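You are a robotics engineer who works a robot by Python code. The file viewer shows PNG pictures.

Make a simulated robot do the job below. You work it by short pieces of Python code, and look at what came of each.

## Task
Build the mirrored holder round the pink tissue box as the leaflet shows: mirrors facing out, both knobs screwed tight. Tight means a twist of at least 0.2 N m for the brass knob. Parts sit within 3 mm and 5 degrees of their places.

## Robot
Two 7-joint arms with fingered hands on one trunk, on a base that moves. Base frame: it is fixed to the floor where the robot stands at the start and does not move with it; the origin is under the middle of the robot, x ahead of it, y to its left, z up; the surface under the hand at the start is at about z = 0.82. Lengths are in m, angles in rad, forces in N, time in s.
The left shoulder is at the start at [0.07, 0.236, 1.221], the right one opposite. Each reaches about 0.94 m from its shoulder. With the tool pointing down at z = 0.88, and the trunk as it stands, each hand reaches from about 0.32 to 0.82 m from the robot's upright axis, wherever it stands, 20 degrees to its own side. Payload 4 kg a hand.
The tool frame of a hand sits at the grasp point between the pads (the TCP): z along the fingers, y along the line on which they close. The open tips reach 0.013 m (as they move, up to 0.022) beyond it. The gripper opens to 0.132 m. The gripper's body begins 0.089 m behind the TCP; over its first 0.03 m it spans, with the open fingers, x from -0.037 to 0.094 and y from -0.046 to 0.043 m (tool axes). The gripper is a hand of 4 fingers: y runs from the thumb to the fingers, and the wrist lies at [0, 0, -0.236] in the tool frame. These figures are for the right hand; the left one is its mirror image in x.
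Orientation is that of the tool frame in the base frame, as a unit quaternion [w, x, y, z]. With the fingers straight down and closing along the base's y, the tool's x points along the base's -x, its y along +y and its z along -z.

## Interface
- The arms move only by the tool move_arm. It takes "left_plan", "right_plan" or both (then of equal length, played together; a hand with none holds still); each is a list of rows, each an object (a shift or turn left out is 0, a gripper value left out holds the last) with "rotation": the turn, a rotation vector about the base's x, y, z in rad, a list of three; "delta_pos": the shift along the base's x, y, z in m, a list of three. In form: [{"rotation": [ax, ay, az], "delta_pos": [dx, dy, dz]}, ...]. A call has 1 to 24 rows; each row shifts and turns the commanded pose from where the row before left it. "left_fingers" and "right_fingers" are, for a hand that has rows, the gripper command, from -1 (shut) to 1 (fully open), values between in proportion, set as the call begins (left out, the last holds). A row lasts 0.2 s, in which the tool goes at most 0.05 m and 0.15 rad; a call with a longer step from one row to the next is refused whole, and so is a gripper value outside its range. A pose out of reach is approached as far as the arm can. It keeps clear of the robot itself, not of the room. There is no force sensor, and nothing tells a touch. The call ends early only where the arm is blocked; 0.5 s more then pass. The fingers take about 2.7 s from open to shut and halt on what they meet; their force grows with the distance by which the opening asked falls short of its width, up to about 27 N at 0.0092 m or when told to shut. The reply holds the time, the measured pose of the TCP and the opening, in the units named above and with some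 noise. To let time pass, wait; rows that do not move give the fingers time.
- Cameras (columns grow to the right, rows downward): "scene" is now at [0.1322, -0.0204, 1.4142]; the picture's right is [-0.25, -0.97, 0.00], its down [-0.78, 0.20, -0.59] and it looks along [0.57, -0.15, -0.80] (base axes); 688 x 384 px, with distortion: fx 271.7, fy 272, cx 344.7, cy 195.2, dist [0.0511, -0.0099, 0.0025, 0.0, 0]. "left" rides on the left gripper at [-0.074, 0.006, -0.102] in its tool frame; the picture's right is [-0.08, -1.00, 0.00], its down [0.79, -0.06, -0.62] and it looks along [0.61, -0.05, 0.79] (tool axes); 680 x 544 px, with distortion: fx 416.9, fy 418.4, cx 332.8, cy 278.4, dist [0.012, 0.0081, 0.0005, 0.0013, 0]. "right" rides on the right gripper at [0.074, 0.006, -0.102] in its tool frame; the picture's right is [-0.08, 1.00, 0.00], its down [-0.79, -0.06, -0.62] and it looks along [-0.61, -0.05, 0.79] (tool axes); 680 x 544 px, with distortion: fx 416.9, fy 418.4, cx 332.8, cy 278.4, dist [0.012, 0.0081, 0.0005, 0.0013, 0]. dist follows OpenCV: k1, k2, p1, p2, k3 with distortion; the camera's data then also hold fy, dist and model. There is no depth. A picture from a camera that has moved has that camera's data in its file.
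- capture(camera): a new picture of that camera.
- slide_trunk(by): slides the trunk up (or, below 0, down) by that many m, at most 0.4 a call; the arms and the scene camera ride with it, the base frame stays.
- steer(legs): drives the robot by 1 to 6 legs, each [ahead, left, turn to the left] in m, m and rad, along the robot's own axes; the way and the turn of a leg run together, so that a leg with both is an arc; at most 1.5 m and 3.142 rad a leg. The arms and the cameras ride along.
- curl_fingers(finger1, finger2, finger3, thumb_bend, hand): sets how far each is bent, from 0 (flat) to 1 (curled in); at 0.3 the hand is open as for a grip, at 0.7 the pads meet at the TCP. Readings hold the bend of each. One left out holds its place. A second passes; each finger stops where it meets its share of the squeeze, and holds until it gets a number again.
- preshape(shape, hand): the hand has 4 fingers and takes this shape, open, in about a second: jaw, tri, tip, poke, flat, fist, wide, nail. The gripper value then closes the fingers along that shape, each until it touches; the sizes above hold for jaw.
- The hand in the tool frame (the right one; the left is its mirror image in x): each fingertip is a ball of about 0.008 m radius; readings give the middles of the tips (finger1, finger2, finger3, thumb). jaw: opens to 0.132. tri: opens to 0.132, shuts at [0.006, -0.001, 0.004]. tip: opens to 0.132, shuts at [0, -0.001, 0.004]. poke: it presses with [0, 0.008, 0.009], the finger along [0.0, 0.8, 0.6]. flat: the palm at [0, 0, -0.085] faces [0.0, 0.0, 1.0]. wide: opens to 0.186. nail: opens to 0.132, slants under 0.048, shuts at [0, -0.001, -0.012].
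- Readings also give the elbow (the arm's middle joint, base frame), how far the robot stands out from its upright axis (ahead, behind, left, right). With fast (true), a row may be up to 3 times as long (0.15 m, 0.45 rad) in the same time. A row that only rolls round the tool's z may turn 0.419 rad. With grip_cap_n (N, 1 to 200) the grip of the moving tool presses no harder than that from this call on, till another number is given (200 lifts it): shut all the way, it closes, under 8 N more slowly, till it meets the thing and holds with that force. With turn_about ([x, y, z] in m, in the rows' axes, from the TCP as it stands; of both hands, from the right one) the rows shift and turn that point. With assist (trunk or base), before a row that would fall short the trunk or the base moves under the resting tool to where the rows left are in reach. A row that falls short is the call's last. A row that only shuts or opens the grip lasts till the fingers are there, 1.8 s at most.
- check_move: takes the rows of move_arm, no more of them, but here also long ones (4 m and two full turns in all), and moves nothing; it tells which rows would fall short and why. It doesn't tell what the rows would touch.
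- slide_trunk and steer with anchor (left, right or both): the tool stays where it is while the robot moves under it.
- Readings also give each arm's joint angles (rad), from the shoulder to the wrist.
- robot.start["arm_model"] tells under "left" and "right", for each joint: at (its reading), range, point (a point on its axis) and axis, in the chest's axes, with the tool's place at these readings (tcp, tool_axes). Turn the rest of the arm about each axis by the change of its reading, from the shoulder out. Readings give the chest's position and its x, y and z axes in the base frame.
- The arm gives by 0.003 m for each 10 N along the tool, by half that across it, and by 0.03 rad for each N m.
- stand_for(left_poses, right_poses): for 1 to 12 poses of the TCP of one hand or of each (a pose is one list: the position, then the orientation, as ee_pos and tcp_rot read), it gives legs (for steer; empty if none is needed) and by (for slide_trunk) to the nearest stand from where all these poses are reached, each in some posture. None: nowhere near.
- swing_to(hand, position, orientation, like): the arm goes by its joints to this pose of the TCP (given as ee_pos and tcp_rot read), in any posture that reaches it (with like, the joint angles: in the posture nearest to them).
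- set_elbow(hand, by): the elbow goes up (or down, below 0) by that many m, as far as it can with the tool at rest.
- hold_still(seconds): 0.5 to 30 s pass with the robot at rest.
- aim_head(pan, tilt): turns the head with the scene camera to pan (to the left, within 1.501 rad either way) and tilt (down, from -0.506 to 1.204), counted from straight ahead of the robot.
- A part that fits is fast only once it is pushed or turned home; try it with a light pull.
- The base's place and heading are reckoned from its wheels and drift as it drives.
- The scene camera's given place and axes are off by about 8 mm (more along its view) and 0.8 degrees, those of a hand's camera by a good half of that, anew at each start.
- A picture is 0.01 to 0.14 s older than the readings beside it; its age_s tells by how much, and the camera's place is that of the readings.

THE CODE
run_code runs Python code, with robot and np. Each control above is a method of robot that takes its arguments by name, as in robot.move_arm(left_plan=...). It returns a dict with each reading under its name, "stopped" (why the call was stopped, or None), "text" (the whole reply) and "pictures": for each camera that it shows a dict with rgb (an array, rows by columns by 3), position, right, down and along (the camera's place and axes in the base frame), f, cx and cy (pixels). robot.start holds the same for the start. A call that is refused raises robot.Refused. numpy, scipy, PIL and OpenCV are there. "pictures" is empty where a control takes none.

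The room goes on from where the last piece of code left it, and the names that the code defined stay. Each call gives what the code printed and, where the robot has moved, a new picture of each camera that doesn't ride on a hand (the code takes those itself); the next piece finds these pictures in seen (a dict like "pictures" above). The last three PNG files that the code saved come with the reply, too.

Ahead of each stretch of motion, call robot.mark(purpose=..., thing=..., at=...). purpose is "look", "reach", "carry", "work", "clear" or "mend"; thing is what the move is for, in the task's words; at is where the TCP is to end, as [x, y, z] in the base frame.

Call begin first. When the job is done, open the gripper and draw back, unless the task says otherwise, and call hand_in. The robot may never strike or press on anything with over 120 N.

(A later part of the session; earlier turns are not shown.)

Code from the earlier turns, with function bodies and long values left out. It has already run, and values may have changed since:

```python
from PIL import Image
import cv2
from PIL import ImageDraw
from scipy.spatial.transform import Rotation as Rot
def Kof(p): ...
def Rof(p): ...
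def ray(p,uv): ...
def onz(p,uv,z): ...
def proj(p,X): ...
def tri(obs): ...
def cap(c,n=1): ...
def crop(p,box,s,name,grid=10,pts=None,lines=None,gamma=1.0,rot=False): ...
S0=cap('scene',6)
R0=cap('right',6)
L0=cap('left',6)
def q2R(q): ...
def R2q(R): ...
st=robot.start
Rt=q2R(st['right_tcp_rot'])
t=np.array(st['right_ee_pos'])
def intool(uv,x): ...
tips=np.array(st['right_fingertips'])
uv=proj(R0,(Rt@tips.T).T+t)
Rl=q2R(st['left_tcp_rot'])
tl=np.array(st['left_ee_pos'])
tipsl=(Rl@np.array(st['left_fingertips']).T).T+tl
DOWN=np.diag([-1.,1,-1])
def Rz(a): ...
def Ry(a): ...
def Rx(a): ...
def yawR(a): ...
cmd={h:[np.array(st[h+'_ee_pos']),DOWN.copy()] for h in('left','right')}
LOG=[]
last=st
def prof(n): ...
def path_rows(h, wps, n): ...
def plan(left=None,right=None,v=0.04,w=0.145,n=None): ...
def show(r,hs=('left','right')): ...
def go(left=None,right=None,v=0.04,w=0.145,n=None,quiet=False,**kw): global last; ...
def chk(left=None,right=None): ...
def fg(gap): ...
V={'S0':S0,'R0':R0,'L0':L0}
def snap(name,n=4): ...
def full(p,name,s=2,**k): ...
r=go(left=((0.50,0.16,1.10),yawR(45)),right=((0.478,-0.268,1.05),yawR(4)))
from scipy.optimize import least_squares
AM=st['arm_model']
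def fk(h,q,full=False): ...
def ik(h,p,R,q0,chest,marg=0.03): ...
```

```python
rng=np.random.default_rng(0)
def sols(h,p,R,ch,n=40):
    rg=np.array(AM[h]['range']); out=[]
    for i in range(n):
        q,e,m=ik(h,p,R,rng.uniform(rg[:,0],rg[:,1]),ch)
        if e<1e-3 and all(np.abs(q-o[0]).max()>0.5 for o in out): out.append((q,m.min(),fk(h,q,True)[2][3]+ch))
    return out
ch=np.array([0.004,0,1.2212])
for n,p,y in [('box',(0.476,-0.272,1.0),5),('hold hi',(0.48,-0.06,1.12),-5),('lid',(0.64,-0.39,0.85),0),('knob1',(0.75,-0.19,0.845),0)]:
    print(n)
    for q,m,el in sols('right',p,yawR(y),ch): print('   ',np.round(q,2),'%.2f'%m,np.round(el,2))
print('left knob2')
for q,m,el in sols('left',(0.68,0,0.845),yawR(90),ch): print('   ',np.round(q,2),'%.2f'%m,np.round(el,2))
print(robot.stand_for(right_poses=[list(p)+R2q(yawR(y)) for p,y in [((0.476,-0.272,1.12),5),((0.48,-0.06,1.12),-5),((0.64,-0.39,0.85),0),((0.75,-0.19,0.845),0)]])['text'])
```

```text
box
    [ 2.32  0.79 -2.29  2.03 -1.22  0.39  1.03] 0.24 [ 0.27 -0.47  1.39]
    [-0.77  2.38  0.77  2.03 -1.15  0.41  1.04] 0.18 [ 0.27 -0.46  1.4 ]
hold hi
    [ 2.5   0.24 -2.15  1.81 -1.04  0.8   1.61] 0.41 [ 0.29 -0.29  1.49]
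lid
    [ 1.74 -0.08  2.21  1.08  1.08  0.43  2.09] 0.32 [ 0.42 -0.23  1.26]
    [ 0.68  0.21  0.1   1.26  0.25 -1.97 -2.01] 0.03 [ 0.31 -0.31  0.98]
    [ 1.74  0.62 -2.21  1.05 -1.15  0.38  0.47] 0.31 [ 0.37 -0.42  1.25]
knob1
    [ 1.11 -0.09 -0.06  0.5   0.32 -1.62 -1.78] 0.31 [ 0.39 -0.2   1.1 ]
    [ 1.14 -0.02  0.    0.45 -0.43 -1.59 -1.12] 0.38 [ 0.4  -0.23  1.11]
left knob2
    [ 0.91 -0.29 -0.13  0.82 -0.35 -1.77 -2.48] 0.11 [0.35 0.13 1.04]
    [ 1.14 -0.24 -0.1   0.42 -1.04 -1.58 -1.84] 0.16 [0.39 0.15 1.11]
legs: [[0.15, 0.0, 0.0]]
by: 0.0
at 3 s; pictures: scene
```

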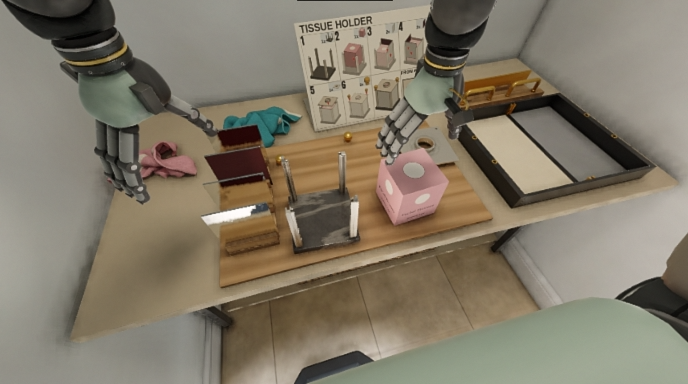

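```python
qR=[2.32,0.79,-2.29,2.03,-1.22,0.39,1.03]
poses=[('right','box lo',(0.476,-0.272,0.95),5),('right','box hi',(0.476,-0.272,1.12),5),('right','hold hi',(0.48,-0.06,1.12),-5),('right','hold lo',(0.48,-0.06,0.96),-5),('right','lid',(0.64,-0.39,0.85),0),('right','knob1',(0.75,-0.19,0.845),0),('right','knob2',(0.68,0,0.845),0),('right','studFL',(0.55,0.0,1.01),0),('right','studNR',(0.41,-0.12,1.01),0),
 ('left','M1lo',(0.455,0.105,0.96),90),('left','M1hi',(0.455,0.105,1.11),90),('left','M4hi',(0.69,0.105,1.11),90),('left','near hi',(0.42,-0.055,1.11),85),('left','near lo',(0.42,-0.055,0.98),85),('left','right hi',(0.475,-0.12,1.11),175),('left','far hi',(0.54,-0.065,1.11),85),('left','left hi',(0.485,0.0,1.11),-5),('left','knob2',(0.68,0,0.845),90)]
for fx,up in ((0.05,0),(0.08,0),(0.1,0),(0.12,0),(0.1,-0.04)):
    ch=np.array([0.004+fx,0,1.2212+up]); print('FWD',fx,up)
    for h,n,p,y in poses:
        q,e,m=ik(h,p,yawR(y),qR if h=='right' else last[h+'_joint angles'],ch)
        if m.min()<0.25 or e>1e-3: print('  ',h,n,np.round(q,2),'err %.4f'%e,'marg %.2f j%d'%(m.min(),m.argmin()+1))
```

```text
FWD 0.05 0
   right box lo [ 2.23  0.9  -2.27  2.21 -1.22  0.23  1.12] err 0.0000 marg 0.25 j5
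   right box hi [ 2.7   0.79 -2.33  2.11 -1.33  0.69  1.03] err 0.0000 marg 0.14 j5
   right studNR [ 2.37  0.51 -2.08  2.39 -1.02  0.42  1.82] err 0.0000 marg 0.13 j4
   left M4hi [ 2.25  0.02 -2.39  1.08 -1.22  0.95 -0.63] err 0.0000 marg 0.18 j3
FWD 0.08 0
   right box lo [ 2.26  0.95 -2.27  2.32 -1.23  0.21  1.18] err 0.0000 marg 0.20 j4
   right box hi [ 2.74  0.85 -2.3   2.22 -1.35  0.7   1.08] err 0.0000 marg 0.11 j5
   right studNR [ 2.38  0.52 -2.03  2.48 -1.01  0.42  1.91] err 0.0000 marg 0.03 j4
   left M1lo [ 2.2   0.44 -2.09  2.32 -1.03  0.28  0.23] err 0.0000 marg 0.20 j4
   left M4hi [ 2.31  0.11 -2.33  1.28 -1.18  0.88 -0.51] err 0.0000 marg 0.24 j3
FWD 0.1 0
   right box lo [ 2.28  0.98 -2.28  2.39 -1.24  0.2   1.21] err 0.0000 marg 0.13 j4
   right box hi [ 2.77  0.89 -2.28  2.29 -1.37  0.71  1.12] err 0.0000 marg 0.09 j5
   right studNR [ 2.36  0.54 -1.97  2.48 -1.03  0.41  1.98] err 0.0306 marg 0.03 j4
   left M1lo [ 2.21  0.44 -2.07  2.38 -1.02  0.26  0.29] err 0.0000 marg 0.13 j4
   left M1hi [ 2.57  0.52 -1.96  2.3  -1.08  0.73  0.22] err 0.0000 marg 0.21 j4
FWD 0.12 0
   right box lo [ 2.3   1.01 -2.28  2.46 -1.25  0.19  1.25] err 0.0000 marg 0.06 j4
   right box hi [ 2.8   0.93 -2.25  2.35 -1.39  0.73  1.16] err 0.0000 marg 0.07 j5
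   right hold lo [ 2.18  0.31 -2.02  2.29 -1.01  0.28  2.02] err 0.0000 marg 0.22 j4
   right studNR [ 2.34  0.56 -1.9   2.48 -1.06  0.42  2.05] err 0.0618 marg 0.03 j4
   left M1lo [ 2.22  0.44 -2.05  2.44 -1.02  0.25  0.36] err 0.0000 marg 0.07 j4
   left M1hi [ 2.57  0.54 -1.91  2.36 -1.08  0.74  0.29] err 0.0000 marg 0.16 j4
FWD 0.1 -0.04
   right box lo [ 2.43  0.97 -2.29  2.39 -1.26  0.32  1.22] err 0.0000 marg 0.12 j4
   right box hi [ 2.85  0.84 -2.29  2.21 -1.42  0.81  1.05] err 0.0000 marg 0.05 j5
   right studNR [ 2.47  0.57 -1.93  2.48 -1.03  0.56  1.96] err 0.0187 marg 0.03 j4
   left M1lo [ 2.33  0.46 -2.05  2.38 -1.02  0.39  0.3 ] err 0.0000 marg 0.13 j4
   left M4hi [ 2.41  0.11 -2.34  1.33 -1.19  0.96 -0.5 ] err 0.0000 marg 0.22 j3
at 3 s; pictures: none, as the robot has not moved
```

```python
ch=np.array([0.054,0,1.2212])
q0=np.array(last['right_joint angles'])
q1,e,m=ik('right',(0.476,-0.272,1.05),yawR(5),qR,ch); print(q1,e,m)
for s in np.linspace(0,1,11):
    P,R,pts,_=fk('right',q0+s*(q1-q0),True); T=(R@tips.T).T+P+ch
    print(np.round(P+ch,3),'lowest tip',np.round(T[T[:,2].argmin()],3),'z axis',np.round(R[:,2],2),'elbow',np.round(pts[3]+ch,2))
for n,uv in [('table far right',(518,58)),('table near right',(678,182)),('table near left',(71,341)),('table far left',(136,116))]: print(n,onz(S0,uv,0.82))
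```

```text
[ 2.5341  0.8476 -2.3166  2.1906 -1.2677  0.5038  1.0999] 2.1792842064695598e-16 [0.433  1.249  0.249  0.3227 0.1984 1.5034 1.9021]
[ 0.525 -0.266  1.054] lowest tip [ 0.497 -0.194  1.048] z axis [ 0.01 -0.   -1.  ] elbow [ 0.3  -0.45  1.43]
[ 0.512 -0.366  1.085] lowest tip [ 0.498 -0.44   1.079] z axis [ 0.09  0.01 -1.  ] elbow [ 0.22 -0.49  1.43]
[ 0.483 -0.423  1.086] lowest tip [ 0.456 -0.492  1.07 ] z axis [ 0.15  0.11 -0.98] elbow [ 0.15 -0.53  1.4 ]
[ 0.462 -0.433  1.062] lowest tip [ 0.429 -0.495  1.035] z axis [ 0.2   0.25 -0.95] elbow [ 0.11 -0.56  1.35]
[ 0.459 -0.402  1.034] lowest tip [ 0.426 -0.458  0.996] z axis [ 0.21  0.41 -0.89] elbow [ 0.11 -0.58  1.29]
[ 0.467 -0.343  1.016] lowest tip [ 0.439 -0.397  0.971] z axis [ 0.17  0.54 -0.83] elbow [ 0.13 -0.58  1.24]
[ 0.474 -0.277  1.012] lowest tip [ 0.454 -0.332  0.964] z axis [ 0.08  0.6  -0.79] elbow [ 0.18 -0.58  1.22]
[ 0.473 -0.224  1.015] lowest tip [ 0.463 -0.283  0.969] z axis [-0.02  0.58 -0.82] elbow [ 0.24 -0.56  1.23]
[ 0.469 -0.201  1.018] lowest tip [ 0.469 -0.267  0.98 ] z axis [-0.07  0.45 -0.89] elbow [ 0.28 -0.54  1.27]
[ 0.469 -0.217  1.026] lowest tip [ 0.477 -0.289  1.003] z axis [-0.06  0.25 -0.97] elbow [ 0.3  -0.51  1.34]
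[ 0.476 -0.272  1.05 ] lowest tip [ 0.447 -0.2    1.045] z axis [-0.  0. -1.] elbow [ 0.28 -0.48  1.41]
table far right [ 1.0645 -1.0105  0.82  ]
table near right [ 0.377 -1.01   0.82 ]
table near left [0.3581 0.453  0.82  ]
table far left [1.0527 0.4616 0.82  ]
at 3 s; pictures: none, as the robot has not moved
```

```python
q1,e,m=ik('right',(0.476,-0.272,1.12),yawR(5),qR,ch); print(q1,e,m)
low=[]
for s in np.linspace(0,1,21):
    P,R,pts,_=fk('right',q0+s*(q1-q0),True); T=(R@tips.T).T+P+ch; low.append(T[:,2].min())
print(np.round(low,3))
assert min(low)>1.0
robot.mark(purpose='reach',thing='pink tissue box',at=[0.476,-0.272,1.12])
r=robot.steer(legs=[[0.05,0,0]]); print(r['text']); last=r
cmd['left'][0]=cmd['left'][0]+[0.05,0,0]; cmd['right'][0]=cmd['right'][0]+[0.05,0,0]
LOG.append({k:x for k,x in r.items() if k!='pictures'})
for k in('L2','R2','S2'): snap(k)
r=robot.swing_to(hand='right',position=[0.476,-0.272,1.12],orientation=R2q(yawR(5)),like=q1.tolist()); last=r
cmd['right']=[np.array([0.476,-0.272,1.12]),yawR(5)]
show(r)
for k in('R3','S3'): snap(k)
full(V['L2'],'a.png'); full(V['R3'],'b.png')
```

```text
[ 2.6961  0.7856 -2.3301  2.1139 -1.3282  0.6873  1.0276] 2.4635502377647164e-16 [0.271  1.187  0.2356 0.3994 0.1379 1.3198 1.9744]
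[1.048 1.07  1.084 1.086 1.078 1.064 1.046 1.028 1.013 1.002 0.997 0.996 0.998 1.004 1.011 1.02  1.031 1.044 1.062 1.086 1.115]
Traceback (most recent call last):
  File "code13", line 7, in <module>
    assert min(low)>1.0
           ^^^^^^^^^^^^
AssertionError
at 3 s; pictures: none, as the robot has not moved
```

```python
def boxdist(T):
    d=np.maximum(np.abs(T-[0.476,-0.272,0.895])-[0.06,0.06,0.07],0); return np.linalg.norm(d,axis=1).min()
for tgt in [(0.476,-0.272,1.12),(0.476,-0.34,1.12),(0.44,-0.33,1.12),(0.476,-0.30,1.14),(0.50,-0.33,1.13)]:
    q1,e,m=ik('right',tgt,yawR(5),qR,ch); d=[];dev=[]
    for s in np.linspace(0,1,21):
        P,R,pts,_=fk('right',q0+s*(q1-q0),True); T=(R@tips.T).T+P+ch; d.append(boxdist(T)); dev.append((P+ch)[2])
    print(tgt,np.round(q1,2),'marg %.2f'%m.min(),'clear %.3f'%min(d),'lowest tcp %.3f'%min(dev))
```

```text
(0.476, -0.272, 1.12) [ 2.7   0.79 -2.33  2.11 -1.33  0.69  1.03] marg 0.14 clear 0.033 lowest tcp 1.047
(0.476, -0.34, 1.12) [ 2.77  0.9  -2.45  2.05 -1.44  0.65  0.79] marg 0.03 clear 0.026 lowest tcp 1.032
(0.44, -0.33, 1.12) [ 2.86  0.94 -2.46  2.19 -1.44  0.67  0.88] marg 0.03 clear 0.038 lowest tcp 1.045
(0.476, -0.3, 1.14) [ 2.76  0.81 -2.38  2.06 -1.4   0.72  0.9 ] marg 0.06 clear 0.036 lowest tcp 1.049
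(0.5, -0.33, 1.13) [ 2.71  0.83 -2.42  1.96 -1.42  0.67  0.78] marg 0.04 clear 0.021 lowest tcp 1.031
at 3 s; pictures: none, as the robot has not moved
```

```python
tgt=(0.476,-0.24,1.14)
q1,e,m=ik('right',tgt,yawR(5),qR,ch); d=[]
for s in np.linspace(0,1,21):
    P,R,pts,_=fk('right',q0+s*(q1-q0),True); T=(R@tips.T).T+P+ch; d.append(boxdist(T))
print(np.round(q1,2),m.min(),min(d))
assert min(d)>0.04
robot.mark(purpose='reach',thing='pink tissue box',at=list(tgt))
r=robot.steer(legs=[[0.05,0,0]]); print(r['text']); last=r
cmd['left'][0]=cmd['left'][0]+[0.05,0,0]; cmd['right'][0]=cmd['right'][0]+[0.05,0,0]
LOG.append({k:x for k,x in r.items() if k!='pictures'})
for k in('L2','R2','S2'): snap(k)
r=robot.swing_to(hand='right',position=list(tgt),orientation=R2q(yawR(5)),like=q1.tolist()); last=r
LOG.append({k:x for k,x in r.items() if k!='pictures'})
cmd['right']=[np.array(tgt),yawR(5)]
show(r)
for k in('R3','S3'): snap(k)
full(V['L2'],'a.png'); full(V['R3'],'b.png')
```

```text
[ 2.71  0.7  -2.29  2.1  -1.29  0.76  1.1 ] 0.17714078978044112 0.04481720661733185
clock: 4.4
left_ee_pos: [0.5497, 0.1597, 1.1014]
left_tcp_rot: [-0.002, -0.383, 0.924, 0.001]
left_finger_gap: 0.1319
left_shape: jaw
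left_bend: [0.3, 0.3, 0.3, 0.3]
left_fingertips: [[-0.0231, 0.0733, 0.0048], [0.0003, 0.0743, 0.0058], [0.0225, 0.0734, 0.0052], [0.0005, -0.0758, 0.0043]]
left_joint angles: [2.426, 0.489, -2.142, 1.862, -1.255, 0.672, -1.093]
left_elbow: [0.3405, 0.3745, 1.4514]
right_ee_pos: [0.5291, -0.2663, 1.0482]
right_tcp_rot: [-0.001, -0.033, 0.999, -0.001]
right_finger_gap: 0.132
right_shape: jaw
right_bend: [0.3, 0.3, 0.3, 0.3]
right_fingertips: [[0.0228, 0.0744, 0.0052], [-0.0007, 0.0742, 0.0047], [-0.0224, 0.0742, 0.0047], [-0.0002, -0.0758, 0.004]]
right_joint angles: [-0.639, 2.419, 0.768, 2.021, -1.194, 0.539, 1.058]
right_elbow: [0.3013, -0.4477, 1.4282]
trunk travel left (down, up): [-0.7, 0.24]
robot x, y, heading: [0.0537, 0.0001, -0.004]
stands out: [0.573, 0.288, 0.452, 0.532]
chest position: [0.0564, -0.0003, 1.2212]
chest axes: [[1.0, 0.0006, -0.0045], [-0.0006, 1.0, 0.0004], [0.0045, -0.0004, 1.0]]
head pan, tilt: [-0.255, 0.932]
t 11.9 stopped None
  left [0.5489, 0.1618, 1.1023] err mm [-1.1  1.8  2.3] deg [0.06 0.15 0.03] gap 0.1319 q [2.426, 0.489, -2.142, 1.859, -1.255, 0.672, -1.096]
  right [0.4763, -0.2404, 1.139] err mm [ 0.3 -0.4 -1. ] deg [0.   0.   0.04] gap 0.132 q [2.683, 0.733, -2.222, 2.101, -1.353, 0.747, 1.098]
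at 12 s; pictures: scene, a.png, b.png
```

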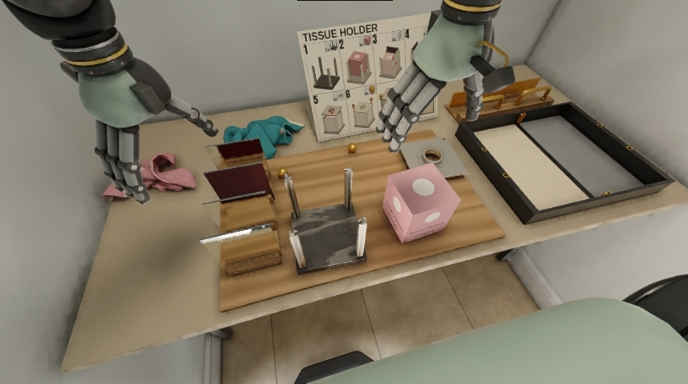

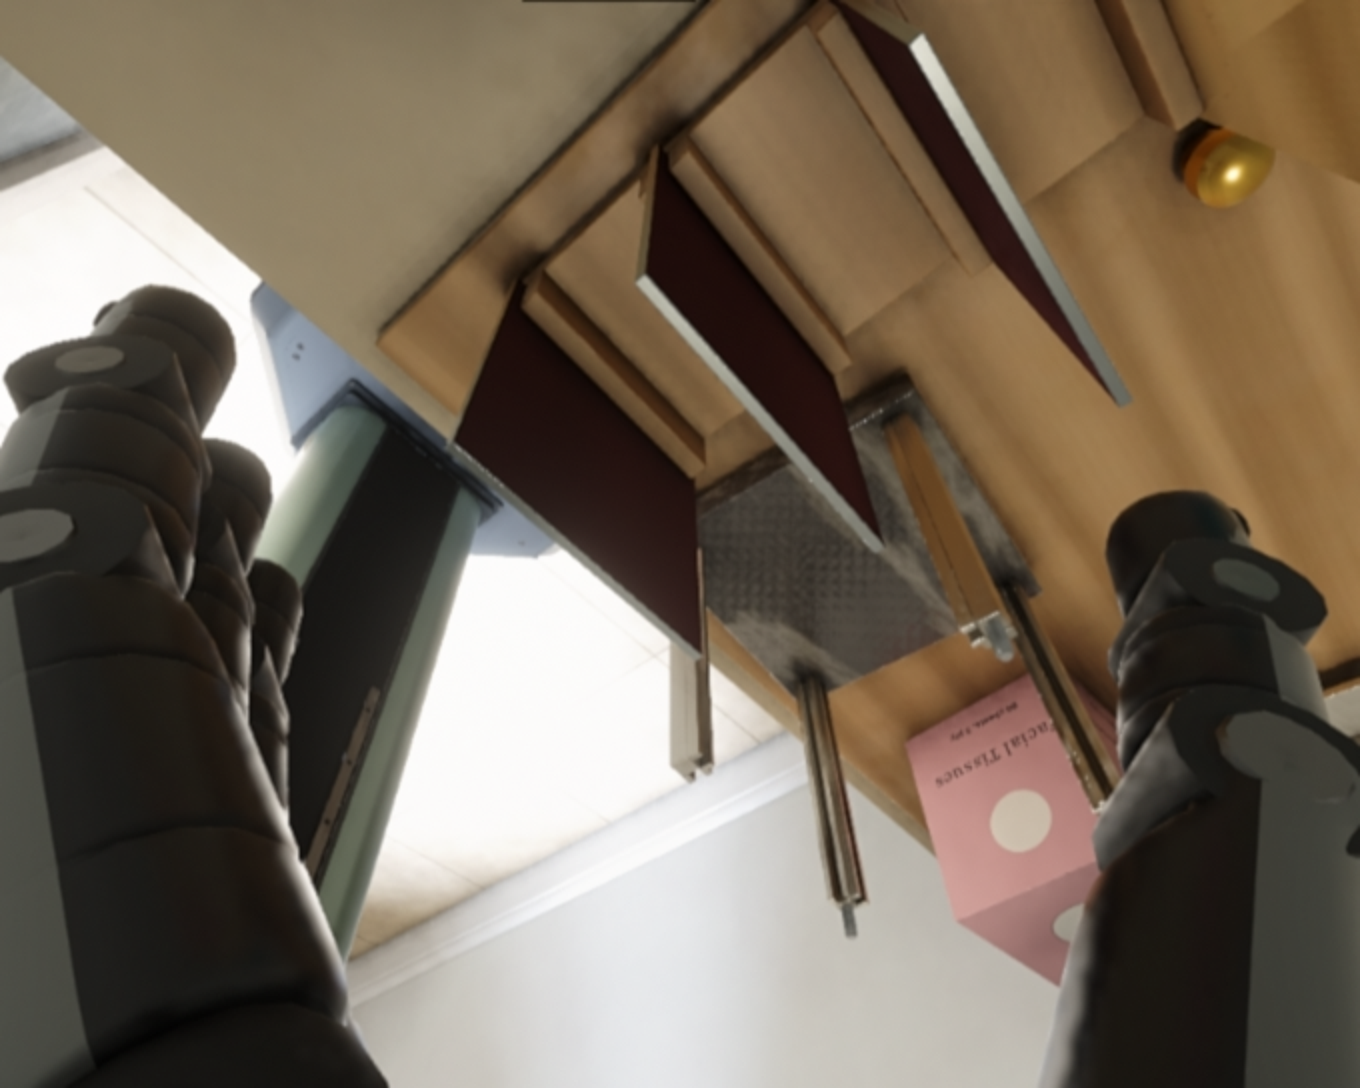

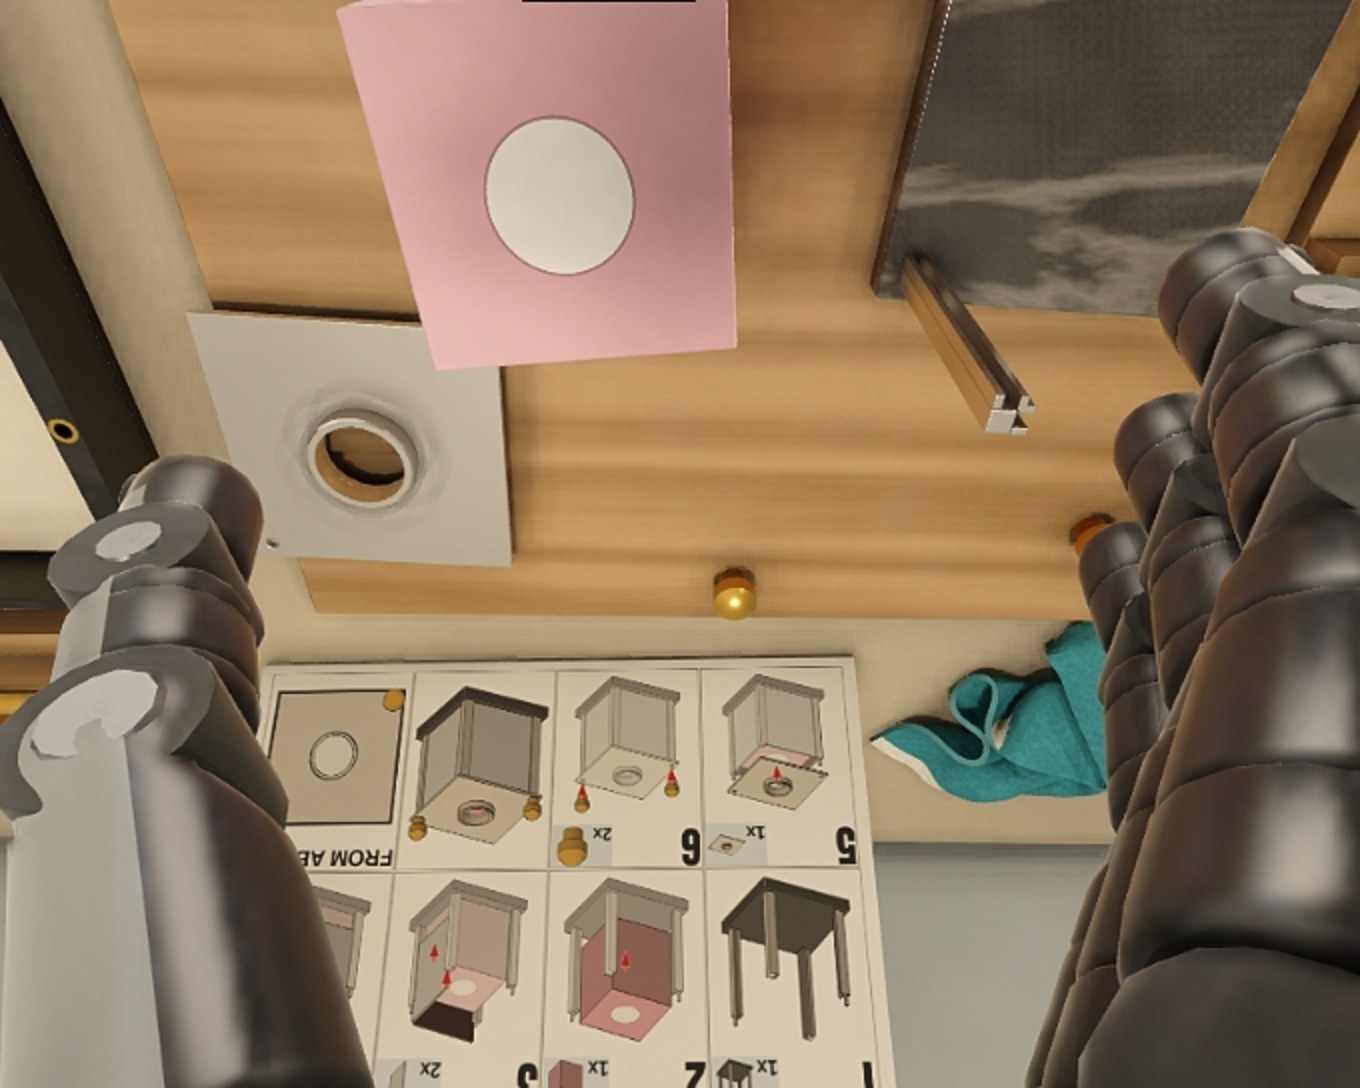

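```python
robot.mark(purpose='reach',thing='pink tissue box',at=[0.476,-0.272,1.0])
r=go(left=((0.459,0.105,1.05),yawR(90)),right=((0.476,-0.272,1.0),yawR(5)),left_fingers=fg(0.045),n=8)
for k in('L4','R4','S4'): snap(k)
full(V['L4'],'a.png'); full(V['R4'],'b.png')
for k,p in V.items():
    if k[0]=='S': print(k,p['position'],Rot.from_matrix(Rof(p)@Rof(S0).T).as_rotvec()*57.3); continue
    h=p['cam']; Rt=q2R(p['rd'][h+'_tcp_rot']); t=np.array(p['rd'][h+'_ee_pos'])
    s=''
    if 'cmd' in p:
        c=p['cmd'][h]; s=(c[1].T@(p['position']-c[0]),Rot.from_matrix(c[1].T@Rof(p)).as_rotvec()*57.3)
    print(k,Rt.T@(p['position']-t),Rot.from_matrix(Rt.T@Rof(p)).as_rotvec()*57.3,s)
```

```text
t 14.0 stopped None
  left [0.4576, 0.1044, 1.0512] err mm [-1.4 -0.6  1.2] deg [-0.32  0.16  0.08] gap 0.0455 q [2.304, 0.511, -1.918, 2.194, -1.215, 0.527, 0.096]
  right [0.4759, -0.2715, 0.9995] err mm [-0.1  0.5 -0.5] deg [ 0.11  0.   -0.07] gap 0.132 q [2.421, 0.881, -2.314, 2.231, -1.23, 0.374, 1.131]
S0 [ 0.1322 -0.0204  1.4142] [0. 0. 0.]
R0 [ 0.0732  0.0069 -0.1004] [-28.8867 -31.1644  90.4937] 
L0 [-0.0742  0.0055 -0.103 ] [-28.8207  31.1468 -90.5087] 
L1 [-0.0751  0.0056 -0.1024] [-28.8576  31.2289 -90.4843] (array([-0.0742,  0.0056, -0.1036]), array([-29.0154,  31.1706, -90.5515]))
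R1 [ 0.0746  0.0041 -0.103 ] [-28.982  -31.383   90.6183] (array([ 0.0742,  0.0063, -0.1025]), array([-28.8483, -31.5389,  90.785 ]))
S1 [ 0.1319 -0.0206  1.4141] [ 0.009  -0.0077 -0.0007]
L2 [-0.0746  0.0056 -0.1026] [-28.8398  31.114  -90.7057] (array([-0.0745,  0.0053, -0.1038]), array([-29.117 ,  31.1018, -90.7689]))
R2 [ 0.0726  0.0058 -0.1037] [-28.9898 -31.2544  90.5409] (array([ 0.0711,  0.0079, -0.102 ]), array([-28.7659, -31.3201,  90.7295]))
S2 [ 0.1848 -0.0204  1.4139] [0.017  0.0637 0.0358]
R3 [ 0.0728  0.0066 -0.1041] [-29.0123 -31.1948  90.716 ] (array([ 0.0725,  0.0061, -0.1031]), array([-29.0212, -31.1804,  90.6743]))
S3 [ 0.1822 -0.0203  1.4143] [ 0.0121 -0.0248  0.0336]
L4 [-0.0742  0.005  -0.1034] [-28.7659  31.1601 -90.6058] (array([-0.0742,  0.0062, -0.1042]), array([-29.1357,  31.3079, -90.6811]))
R4 [ 0.0743  0.0045 -0.1034] [-28.8846 -31.2273  90.634 ] (array([ 0.0744,  0.0049, -0.1029]), array([-28.9608, -31.1664,  90.7395]))
S4 [ 0.1825 -0.0209  1.4139] [ 0.0345 -0.0112  0.0293]
at 14 s; pictures: scene, a.png, b.png
```

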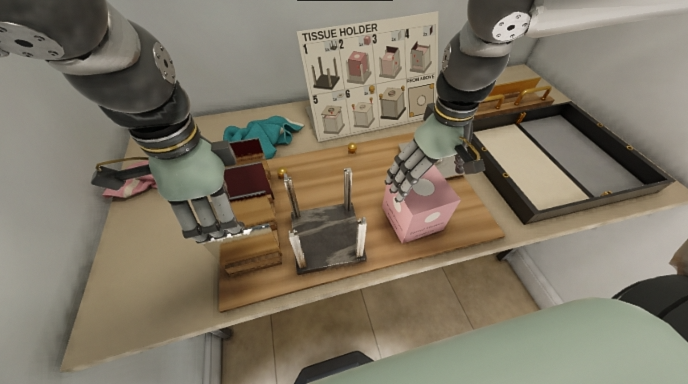

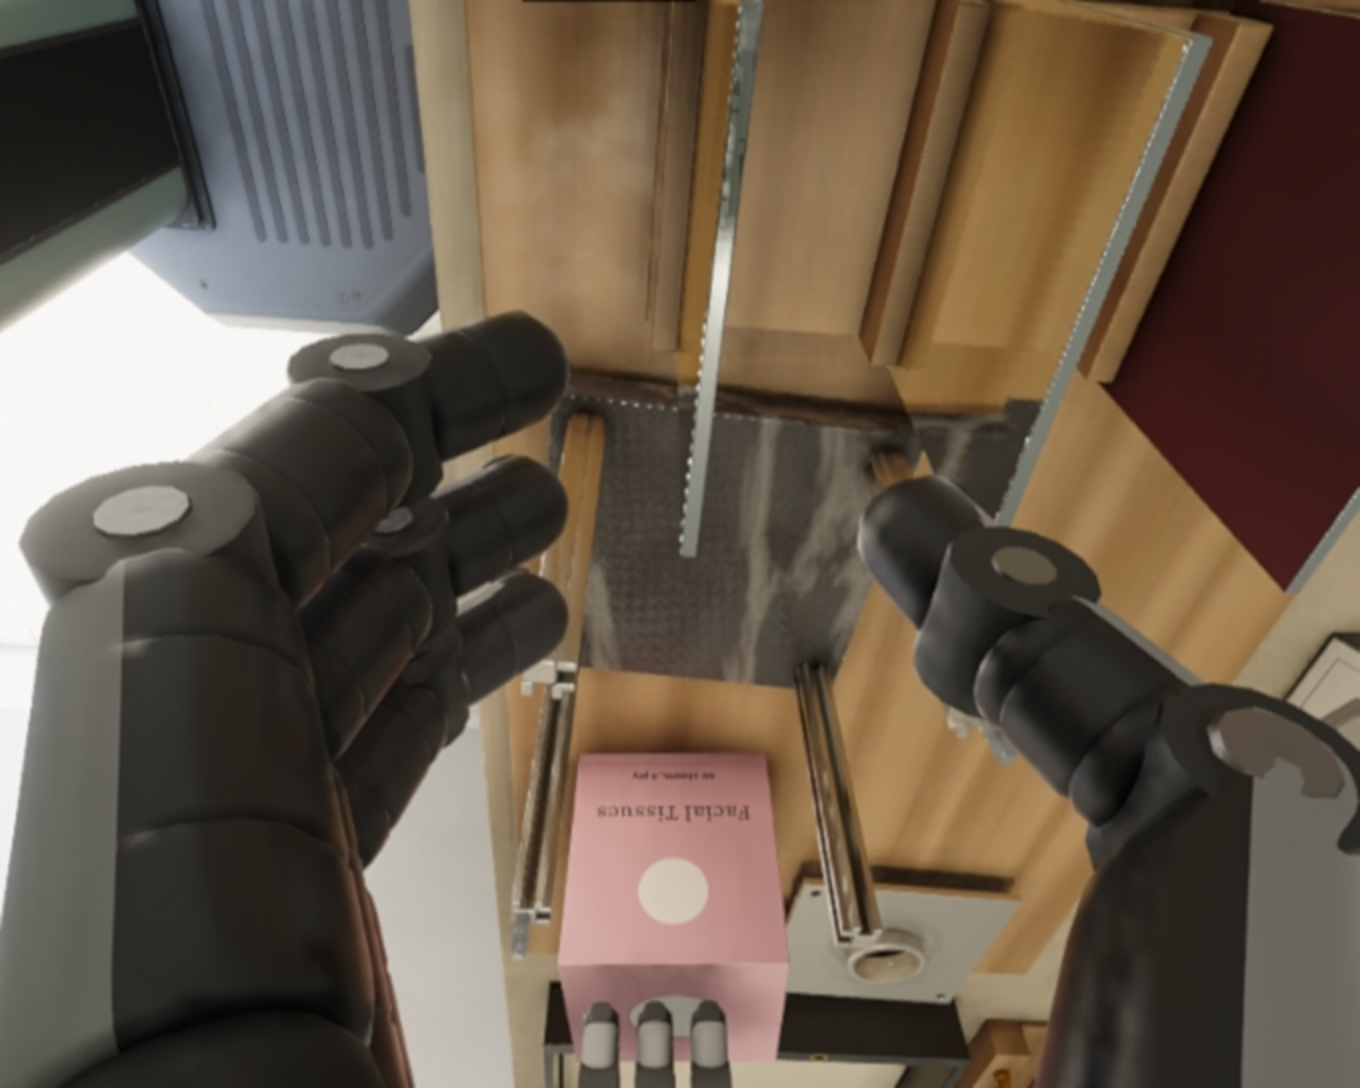

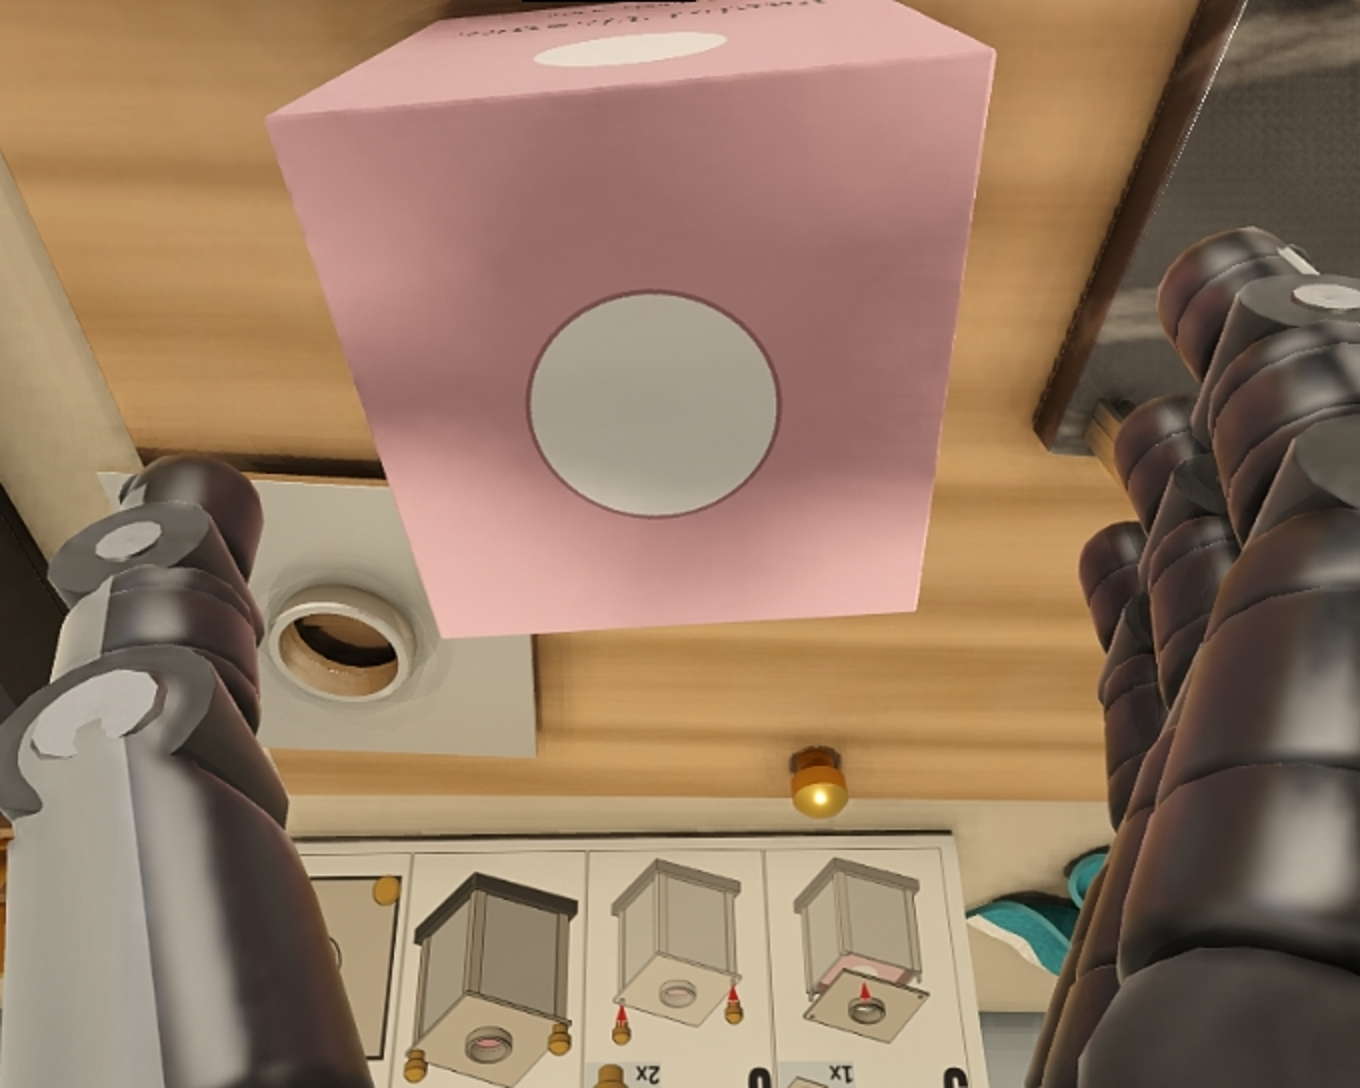

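```python
def _proj(C,Rc,p,X):
    Xc=(np.asarray(X,float).reshape(-1,3)-C)@Rc
    x=Xc[:,0]/Xc[:,2];y=Xc[:,1]/Xc[:,2];r2=x*x+y*y;k1,k2,p1,p2,_=p['dist']
    s=1+k1*r2+k2*r2*r2
    return np.c_[p['f']*(x*s+2*p1*x*y+p2*(r2+2*x*x))+p['cx'],p['fy']*(y*s+p1*(r2+2*y*y)+2*p2*x*y)+p['cy']]
def rv(a): return cv2.Rodrigues(np.asarray(a,float))[0]
D2R=np.pi/180
OLD={'S0','R0','L0','S1','R1','L1'}
Pm={}; Pr={}
def par(n,v,sig): Pm[n]=np.array(v,float).ravel(); Pr[n]=(Pm[n].copy(),np.broadcast_to(np.array(sig,float),Pm[n].shape).copy())
for c,(a,b) in {'scene':(0.006,0.6),'left':(0.003,0.35),'right':(0.003,0.35)}.items(): par('m_'+c,np.zeros(6),[a]*3+[b*D2R]*3)
par('old',[0,0,0],[0.002,0.002,0.003])
def addview(k,s=0.0004,a=0.05):
    par('v_'+k,np.zeros(6),[s]*3+[a*D2R]*3); V[k]['Rn']=Rof(V[k])
for k in V: addview(k,*((0.0015,0.15) if k[1:]=='2' else ()))
def campose(k,P=None):
    P=P or Pm; p=V[k]; m=P['m_'+p['cam']]; v=P['v_'+k]
    C=p['position']+p['Rn']@m[:3]+v[:3]; R=rv(v[3:])@p['Rn']@rv(m[3:])
    if k in OLD:
        o=P['old']; Ro=rv([0,0,o[2]]); C=Ro@C+[o[0],o[1],0]; R=Ro@R
    return C,R
def cal(k):
    C,R=campose(k); p=dict(V[k]); p.update(position=C,right=R[:,0],down=R[:,1],along=R[:,2]); return p
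# model
par('zb',[0.825],0.02)
par('box',[0.476,-0.272,5*D2R],1); par('boxd',[0.11,0.11,0.13],1)
par('hold',[0.48,-0.06,-5*D2R],1); par('holdd',[0.075,0.018,0.068,0.153],1)  # base half, base height, post outer half, post top over board
par('lid',[0.64,-0.39,-4*D2R,0.84],1); par('lidd',[0.07,0.063],1)
for i in range(4): par('M%d'%(i+1),[0.457+0.078*i,0.105,0,0],[1,1,1,0.02])
par('Md',[0.059,0.002,0.972],1)
par('board',[0.38,0.18,0.79,-0.46],1); par('stud',[0.063,0.012],1)
def loc(pose,xy,z):
    c,s=np.cos(pose[2]),np.sin(pose[2]); return np.array([pose[0]+c*xy[0]-s*xy[1],pose[1]+s*xy[0]+c*xy[1],z])
SG={'FR':(1,-1),'FL':(1,1),'NR':(-1,-1),'NL':(-1,1)}
def pt(n,P):
    a,b=n.split('.'); zb=P['zb'][0]
    if a=='boxt': return loc(P['box'],np.array(SG[b])*P['boxd'][:2]/2,zb+P['boxd'][2])
    if a=='boxb': return loc(P['box'],np.array(SG[b])*P['boxd'][:2]/2,zb)
    if a=='base': return loc(P['hold'],np.array(SG[b])*P['holdd'][0],zb+P['holdd'][1])
    if a=='baseb': return loc(P['hold'],np.array(SG[b])*P['holdd'][0],zb)
    if a=='post': return loc(P['hold'],np.array(SG[b])*P['holdd'][2],zb+P['holdd'][3])
    if a=='stud': return loc(P['hold'],np.array(SG[b])*P['stud'][0],zb+P['holdd'][3]+P['stud'][1])
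    if a=='lid': return loc(P['lid'],np.array(SG[b])*P['lidd'][0],P['lid'][3])
    if a=='hole': return loc(P['lid'],np.array(SG[b])*P['lidd'][1],P['lid'][3])
    if a=='board': return np.r_[P['board'][:2] if b=='NL' else P['board'][2:],zb]
    if a[0]=='M': return loc(P[a],np.array(SG[b])*P['Md'][[1,0]],P['Md'][2])
O2={'R0':{'boxt.FR':(460,390),'boxt.FL':(781.5,339.5),'boxt.NR':(326.5,10),'board.FR':(361.5,644),'base.FR':(926,273),'post.FR':(1068,411),'lid.NR':(208.5,349.5),'lid.FL':(556,587),'hole.FR':(313,577.7)},
'R1':{'boxt.FR':(463,512),'boxt.FL':(858,480),'boxt.NR':(326,60),'lid.NR':(159,406),'lid.FL':(547,677),'board.FR':(322,720),'base.FR':(997,376)},
'R3':{'boxt.FR':(437,370),'boxt.FL':(737,347),'boxt.NR':(336,10),'lid.NR':(187,312),'lid.FL':(512,567),'board.FR':(315,612),'base.FR':(877,296),'post.FR':(985,432)},
'R4':{'boxt.FR':(442,638),'boxt.FL':(917,610),'boxt.NR':(266,118),'boxt.NL':(996,49),'lid.NR':(96,473),'lid.FL':(536,757),'base.FR':(1050,453)},
'L0':{'M2.FL':(803,169),'M2.NL':(801,182),'M2.FR':(1215,199),'M2.NR':(1210,212),'M1.FL':(762,414),'M1.NL':(761,422),'board.NL':(678,403),'base.FL':(1162,40)},
'L1':{'M1.NL':(570,341),'M1.FL':(578,333),'M1.NR':(810,588),'M1.FR':(818,580),'M2.NL':(797,139),'M2.FL':(808,131),'M2.NR':(1020,463),'M2.FR':(1032,457),'M3.NR':(1315,287),'M3.FR':(1331,282),'board.NL':(449,268),'base.FL':(1021,318),'boxb.NL':(975,709),'boxt.NL':(1044,885),'stud.NR':(952,893)},
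'L2':{'M1.NL':(448,447),'M1.FL':(454,440),'M1.NR':(696,659),'M2.NL':(635,283),'M2.FL':(644,275),'M2.NR':(876,553),'M2.FR':(884,548),'M3.NL':(910,42),'M3.FL':(922,35),'M3.NR':(1119,406),'M3.FR':(1131,402),'board.NL':(377,343),'base.FL':(916,391),'base.FR':(1042,592),'boxb.NL':(905,742),'boxt.NL':(957,919),'boxb.FL':(1028,675),'stud.NR':(851,935)},
'L4':{'M1.NR':(679,556),'M1.FR':(696,557),'M2.NL':(1190,34),'M2.FL':(1212,40),'boxb.NL':(579,754),'boxb.FL':(767,755),'boxt.NL':(558,964),'boxt.FL':(789,963),'boxt.FR':(776,1059),'lid.NL':(803,886),'lid.FL':(1021,900),'hole.NL':(815,893),'hole.FR':(941,996),'stud.NR':(518,952)}}
PO={k:{n:np.array(u)/2-0.5+0.25 for n,u in o.items()} for k,o in O2.items()}
PO['S0']={n:np.array(u) for n,u in {'boxt.FR':(422.6,147.2),'boxt.FL':(380.3,158.8),'boxt.NR':(448.6,181.2),'boxt.NL':(402.7,195),'boxb.NL':(393.8,225.5),'boxb.NR':(433.8,212.3),'boxb.FL':(375.3,191.5),'hole.FR':(435.8,128.3),'lid.FL':(392,133),'lid.NR':(458.5,160.5),'post.FR':(344.5,150.8),'base.FR':(346.2,186.8),'base.FL':(288,195.7),'baseb.NL':(293.7,253.3),'base.NR':(360,238.3),'board.FR':(424.5,119.2),'board.NL':(219.7,287),'M2.NL':(202.5,184.3),'M2.NR':(262.5,173),'M1.NL':(200.3,216.3),'M1.NR':(266,202.8),'M3.NL':(203.8,156),'M3.NR':(259.5,146.5),'M4.NL':(204.6,132),'M4.NR':(256.8,124.8),'stud.NR':(355.8,195.3),'stud.FL':(282,156.3)}.items()}
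def solve(names,resf,loss='soft_l1',**kw):
    sz=[len(Pm[n]) for n in names]; ix=np.r_[0,np.cumsum(sz)]
    def unpack(x):
        P=dict(Pm)
        for n,a,b in zip(names,ix,ix[1:]): P[n]=x[a:b]
        return P
    m0=np.concatenate([Pr[n][0] for n in names]); sg=np.concatenate([Pr[n][1] for n in names])
    def f(x):
        r=resf(unpack(x))
        if loss=='soft_l1': r=np.sign(r)*np.sqrt(2*(np.sqrt(1+r*r)-1))
        elif loss=='cauchy': r=np.sign(r)*np.sqrt(np.log1p(r*r))
        return np.r_[r,(x-m0)/sg]
    s=least_squares(f,np.concatenate([Pm[n] for n in names]),x_scale=0.001,**kw)
    sd=np.sqrt(np.diag(np.linalg.pinv(s.jac.T@s.jac)))
    for n,a,b in zip(names,ix,ix[1:]): Pm[n]=s.x[a:b].copy(); SD[n]=sd[a:b]
    return s
SD={}
def pres(P,sig=0.5):
    out=[]
    for k,o in PO.items():
        C,R=campose(k,P); out.append(((_proj(C,R,V[k],[pt(n,P) for n in o])-np.array(list(o.values())))/sig).ravel())
    return np.concatenate(out)
names=[n for n in Pm if not n.startswith('v_') or n[2:] in PO]
s=solve(names,pres)
for n in names: print(n,np.round(Pm[n]*1000,1),'+-',np.round(SD[n]*1000,1))
for k,o in PO.items():
    C,R=campose(k); e=_proj(C,R,V[k],[pt(n,Pm) for n in o])-np.array(list(o.values()))
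    print(k,'rms %.2f'%np.sqrt((e**2).mean()),{n:np.round(x,1).tolist() for n,x in zip(o,e) if np.abs(x).max()>1})
```

```text
m_scene [-1.9 -1.9 -0.6 -1.8  5.8  8.7] +- [2.2 2.3 2.4 3.1 3.1 3.2]
m_left [-4.1 -1.4 -0.7 -2.2 -2.8  4.6] +- [0.7 1.4 1.7 1.9 2.4 2.9]
m_right [ 3.   5.6  4.5 -2.  -4.1 -5.4] +- [1.6 1.8 1.9 1.9 2.8 3. ]
old [-0.1  0.   1.9] +- [0.5 0.6 0.9]
v_S0 [ 0.   0.   0.   0.   0.  -0.1] +- [0.4 0.4 0.4 0.9 0.9 0.9]
v_R0 [ 0.5 -0.8  0.6 -1.5 -1.2 -0.8] +- [0.3 0.3 0.3 0.8 0.8 0.7]
v_L0 [ 0.1 -0.2  0.2 -0.5 -0.1  0. ] +- [0.4 0.4 0.3 0.8 0.8 0.8]
v_L1 [-0.4  0.1  0.2 -0.   0.8 -0.1] +- [0.3 0.3 0.3 0.7 0.8 0.7]
v_R1 [-0.3  0.9 -0.2  0.9  0.7  0.7] +- [0.3 0.3 0.3 0.8 0.8 0.7]
v_L2 [ 0.6  0.9 -0.2 -0.1 -0.8 -0.6] +- [0.7 0.6 0.5 1.4 1.6 1.3]
v_R3 [-0.4 -0.3 -0.3 -0.5  0.7 -0.4] +- [0.3 0.3 0.3 0.8 0.8 0.8]
v_L4 [ 0.1 -0.  -0.4  0.4  0.  -0. ] +- [0.4 0.4 0.3 0.8 0.8 0.8]
v_R4 [ 0.3  0.3 -0.1  0.8 -0.2  0.5] +- [0.3 0.3 0.3 0.8 0.8 0.8]
zb [836.2] +- [2.5]
box [ 486.2 -272.2   92.2] +- [1.4 1.5 3.6]
boxd [110.2 110.4 123.5] +- [0.4 0.5 0.7]
hold [486.2 -56.9 -72. ] +- [0.9 1.  4.3]
holdd [ 76.1  18.6  68.3 158.5] +- [0.4 0.8 0.4 0.9]
lid [ 645.8 -398.3  -48.9  854.8] +- [1.9 2.1 4.2 2.5]
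lidd [73.7 64.4] +- [0.3 0.5]
M1 [463.9 108.   -5.7  -0. ] +- [ 0.7  0.6  4.3 20. ]
M2 [540.4 107.9  -1.6  -0. ] +- [ 0.6  0.6  3.8 20. ]
M3 [622.1 107.5  -4.   -0. ] +- [ 0.8  0.7  4.1 20. ]
M4 [700.8 107.5 -31.9   0. ] +- [ 1.9  1.3 22.4 20. ]
Md [ 59.    1.6 985.8] +- [0.3 0.1 2.2]
board [ 388.8  187.4  777.6 -464.9] +- [1.  0.9 2.4 2.5]
stud [64.5 12.4] +- [0.5 0.8]
R0 rms 0.20 {}
R1 rms 0.26 {}
R3 rms 0.29 {}
R4 rms 0.33 {}
L0 rms 0.25 {}
L1 rms 0.60 {'M1.FR': [0.9, 2.0]}
L2 rms 2.47 {'M3.NL': [-0.3, 1.4], 'boxb.FL': [12.4, -7.4]}
L4 rms 0.64 {'M1.NR': [1.1, -0.2], 'M2.NL': [0.7, 2.0], 'boxb.FL': [-0.8, -1.2]}
S0 rms 0.40 {'board.NL': [-1.2, -2.0]}
at 14 s; pictures: none, as the robot has not moved
```

```python
del PO['L2']['boxb.FL']
s=solve(names,pres)
def rect(k,pose,z,xr,yr,res,gamma=1):
    # top view of plane z in the frame 'pose': picture up=+x, left=+y
    xs=np.arange(xr[1],xr[0],-res); ys=np.arange(yr[1],yr[0],-res)
    X,Y=np.meshgrid(xs,ys,indexing='ij'); c,s=np.cos(pose[2]),np.sin(pose[2])
    W=np.stack([pose[0]+c*X-s*Y,pose[1]+s*X+c*Y,np.full_like(X,z)],-1)
    C,R=campose(k); uv=_proj(C,R,V[k],W).reshape(*X.shape,2).astype(np.float32)
    a=cv2.remap(V[k]['rgb'],uv[...,0],uv[...,1],cv2.INTER_CUBIC)
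    if gamma!=1: a=(255*(a/255.)**gamma).astype(np.uint8)
    im=Image.fromarray(a); d=ImageDraw.Draw(im)
    step=0.002 if xr[1]-xr[0]<0.04 else 0.01
    for x in np.arange(np.ceil(xr[0]/step)*step,xr[1],step):
        v=(xr[1]-x)/res; d.text((2,v-5),'%.0f'%(x*1000),fill=(0,255,0))
        for y in np.arange(np.ceil(yr[0]/step)*step,yr[1],step):
            u=(yr[1]-y)/res; d.ellipse([u-1,v-1,u+1,v+1],fill=(0,255,0))
    for y in np.arange(np.ceil(yr[0]/step)*step,yr[1],step): d.text(((yr[1]-y)/res-6,2),'%.0f'%(y*1000),fill=(0,255,0))
    d.text((30,20),k,fill=(255,0,0))
    return im
def tile(ims,nc,name):
    w=max(i.width for i in ims);h=max(i.height for i in ims)
    o=Image.new('RGB',(w*nc,h*(-(-len(ims)//nc))))
    for j,i in enumerate(ims): o.paste(i,(w*(j%nc),h*(j//nc)))
    o.save(name)
def postview(k,c,z=None,res=0.00005):
    sx,sy=SG[c]; return rect(k,Pm['hold'],z or Pm['zb'][0]+Pm['holdd'][3],sorted([sx*0.048,sx*0.074]),sorted([sy*0.048,sy*0.074]),res)
tile([postview('R0','FR'),postview('R3','FR'),postview('L4','NL'),postview('L4','NR'),postview('L4','FR'),postview('L2','FL')],3,'a.png')
crop(V['L4'],(245,315,305,365),20,'b.png'); crop(V['L2'],(470,295,520,340),22,'c.png')
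```

```text
at 14 s; pictures: a.png, b.png, c.png
```

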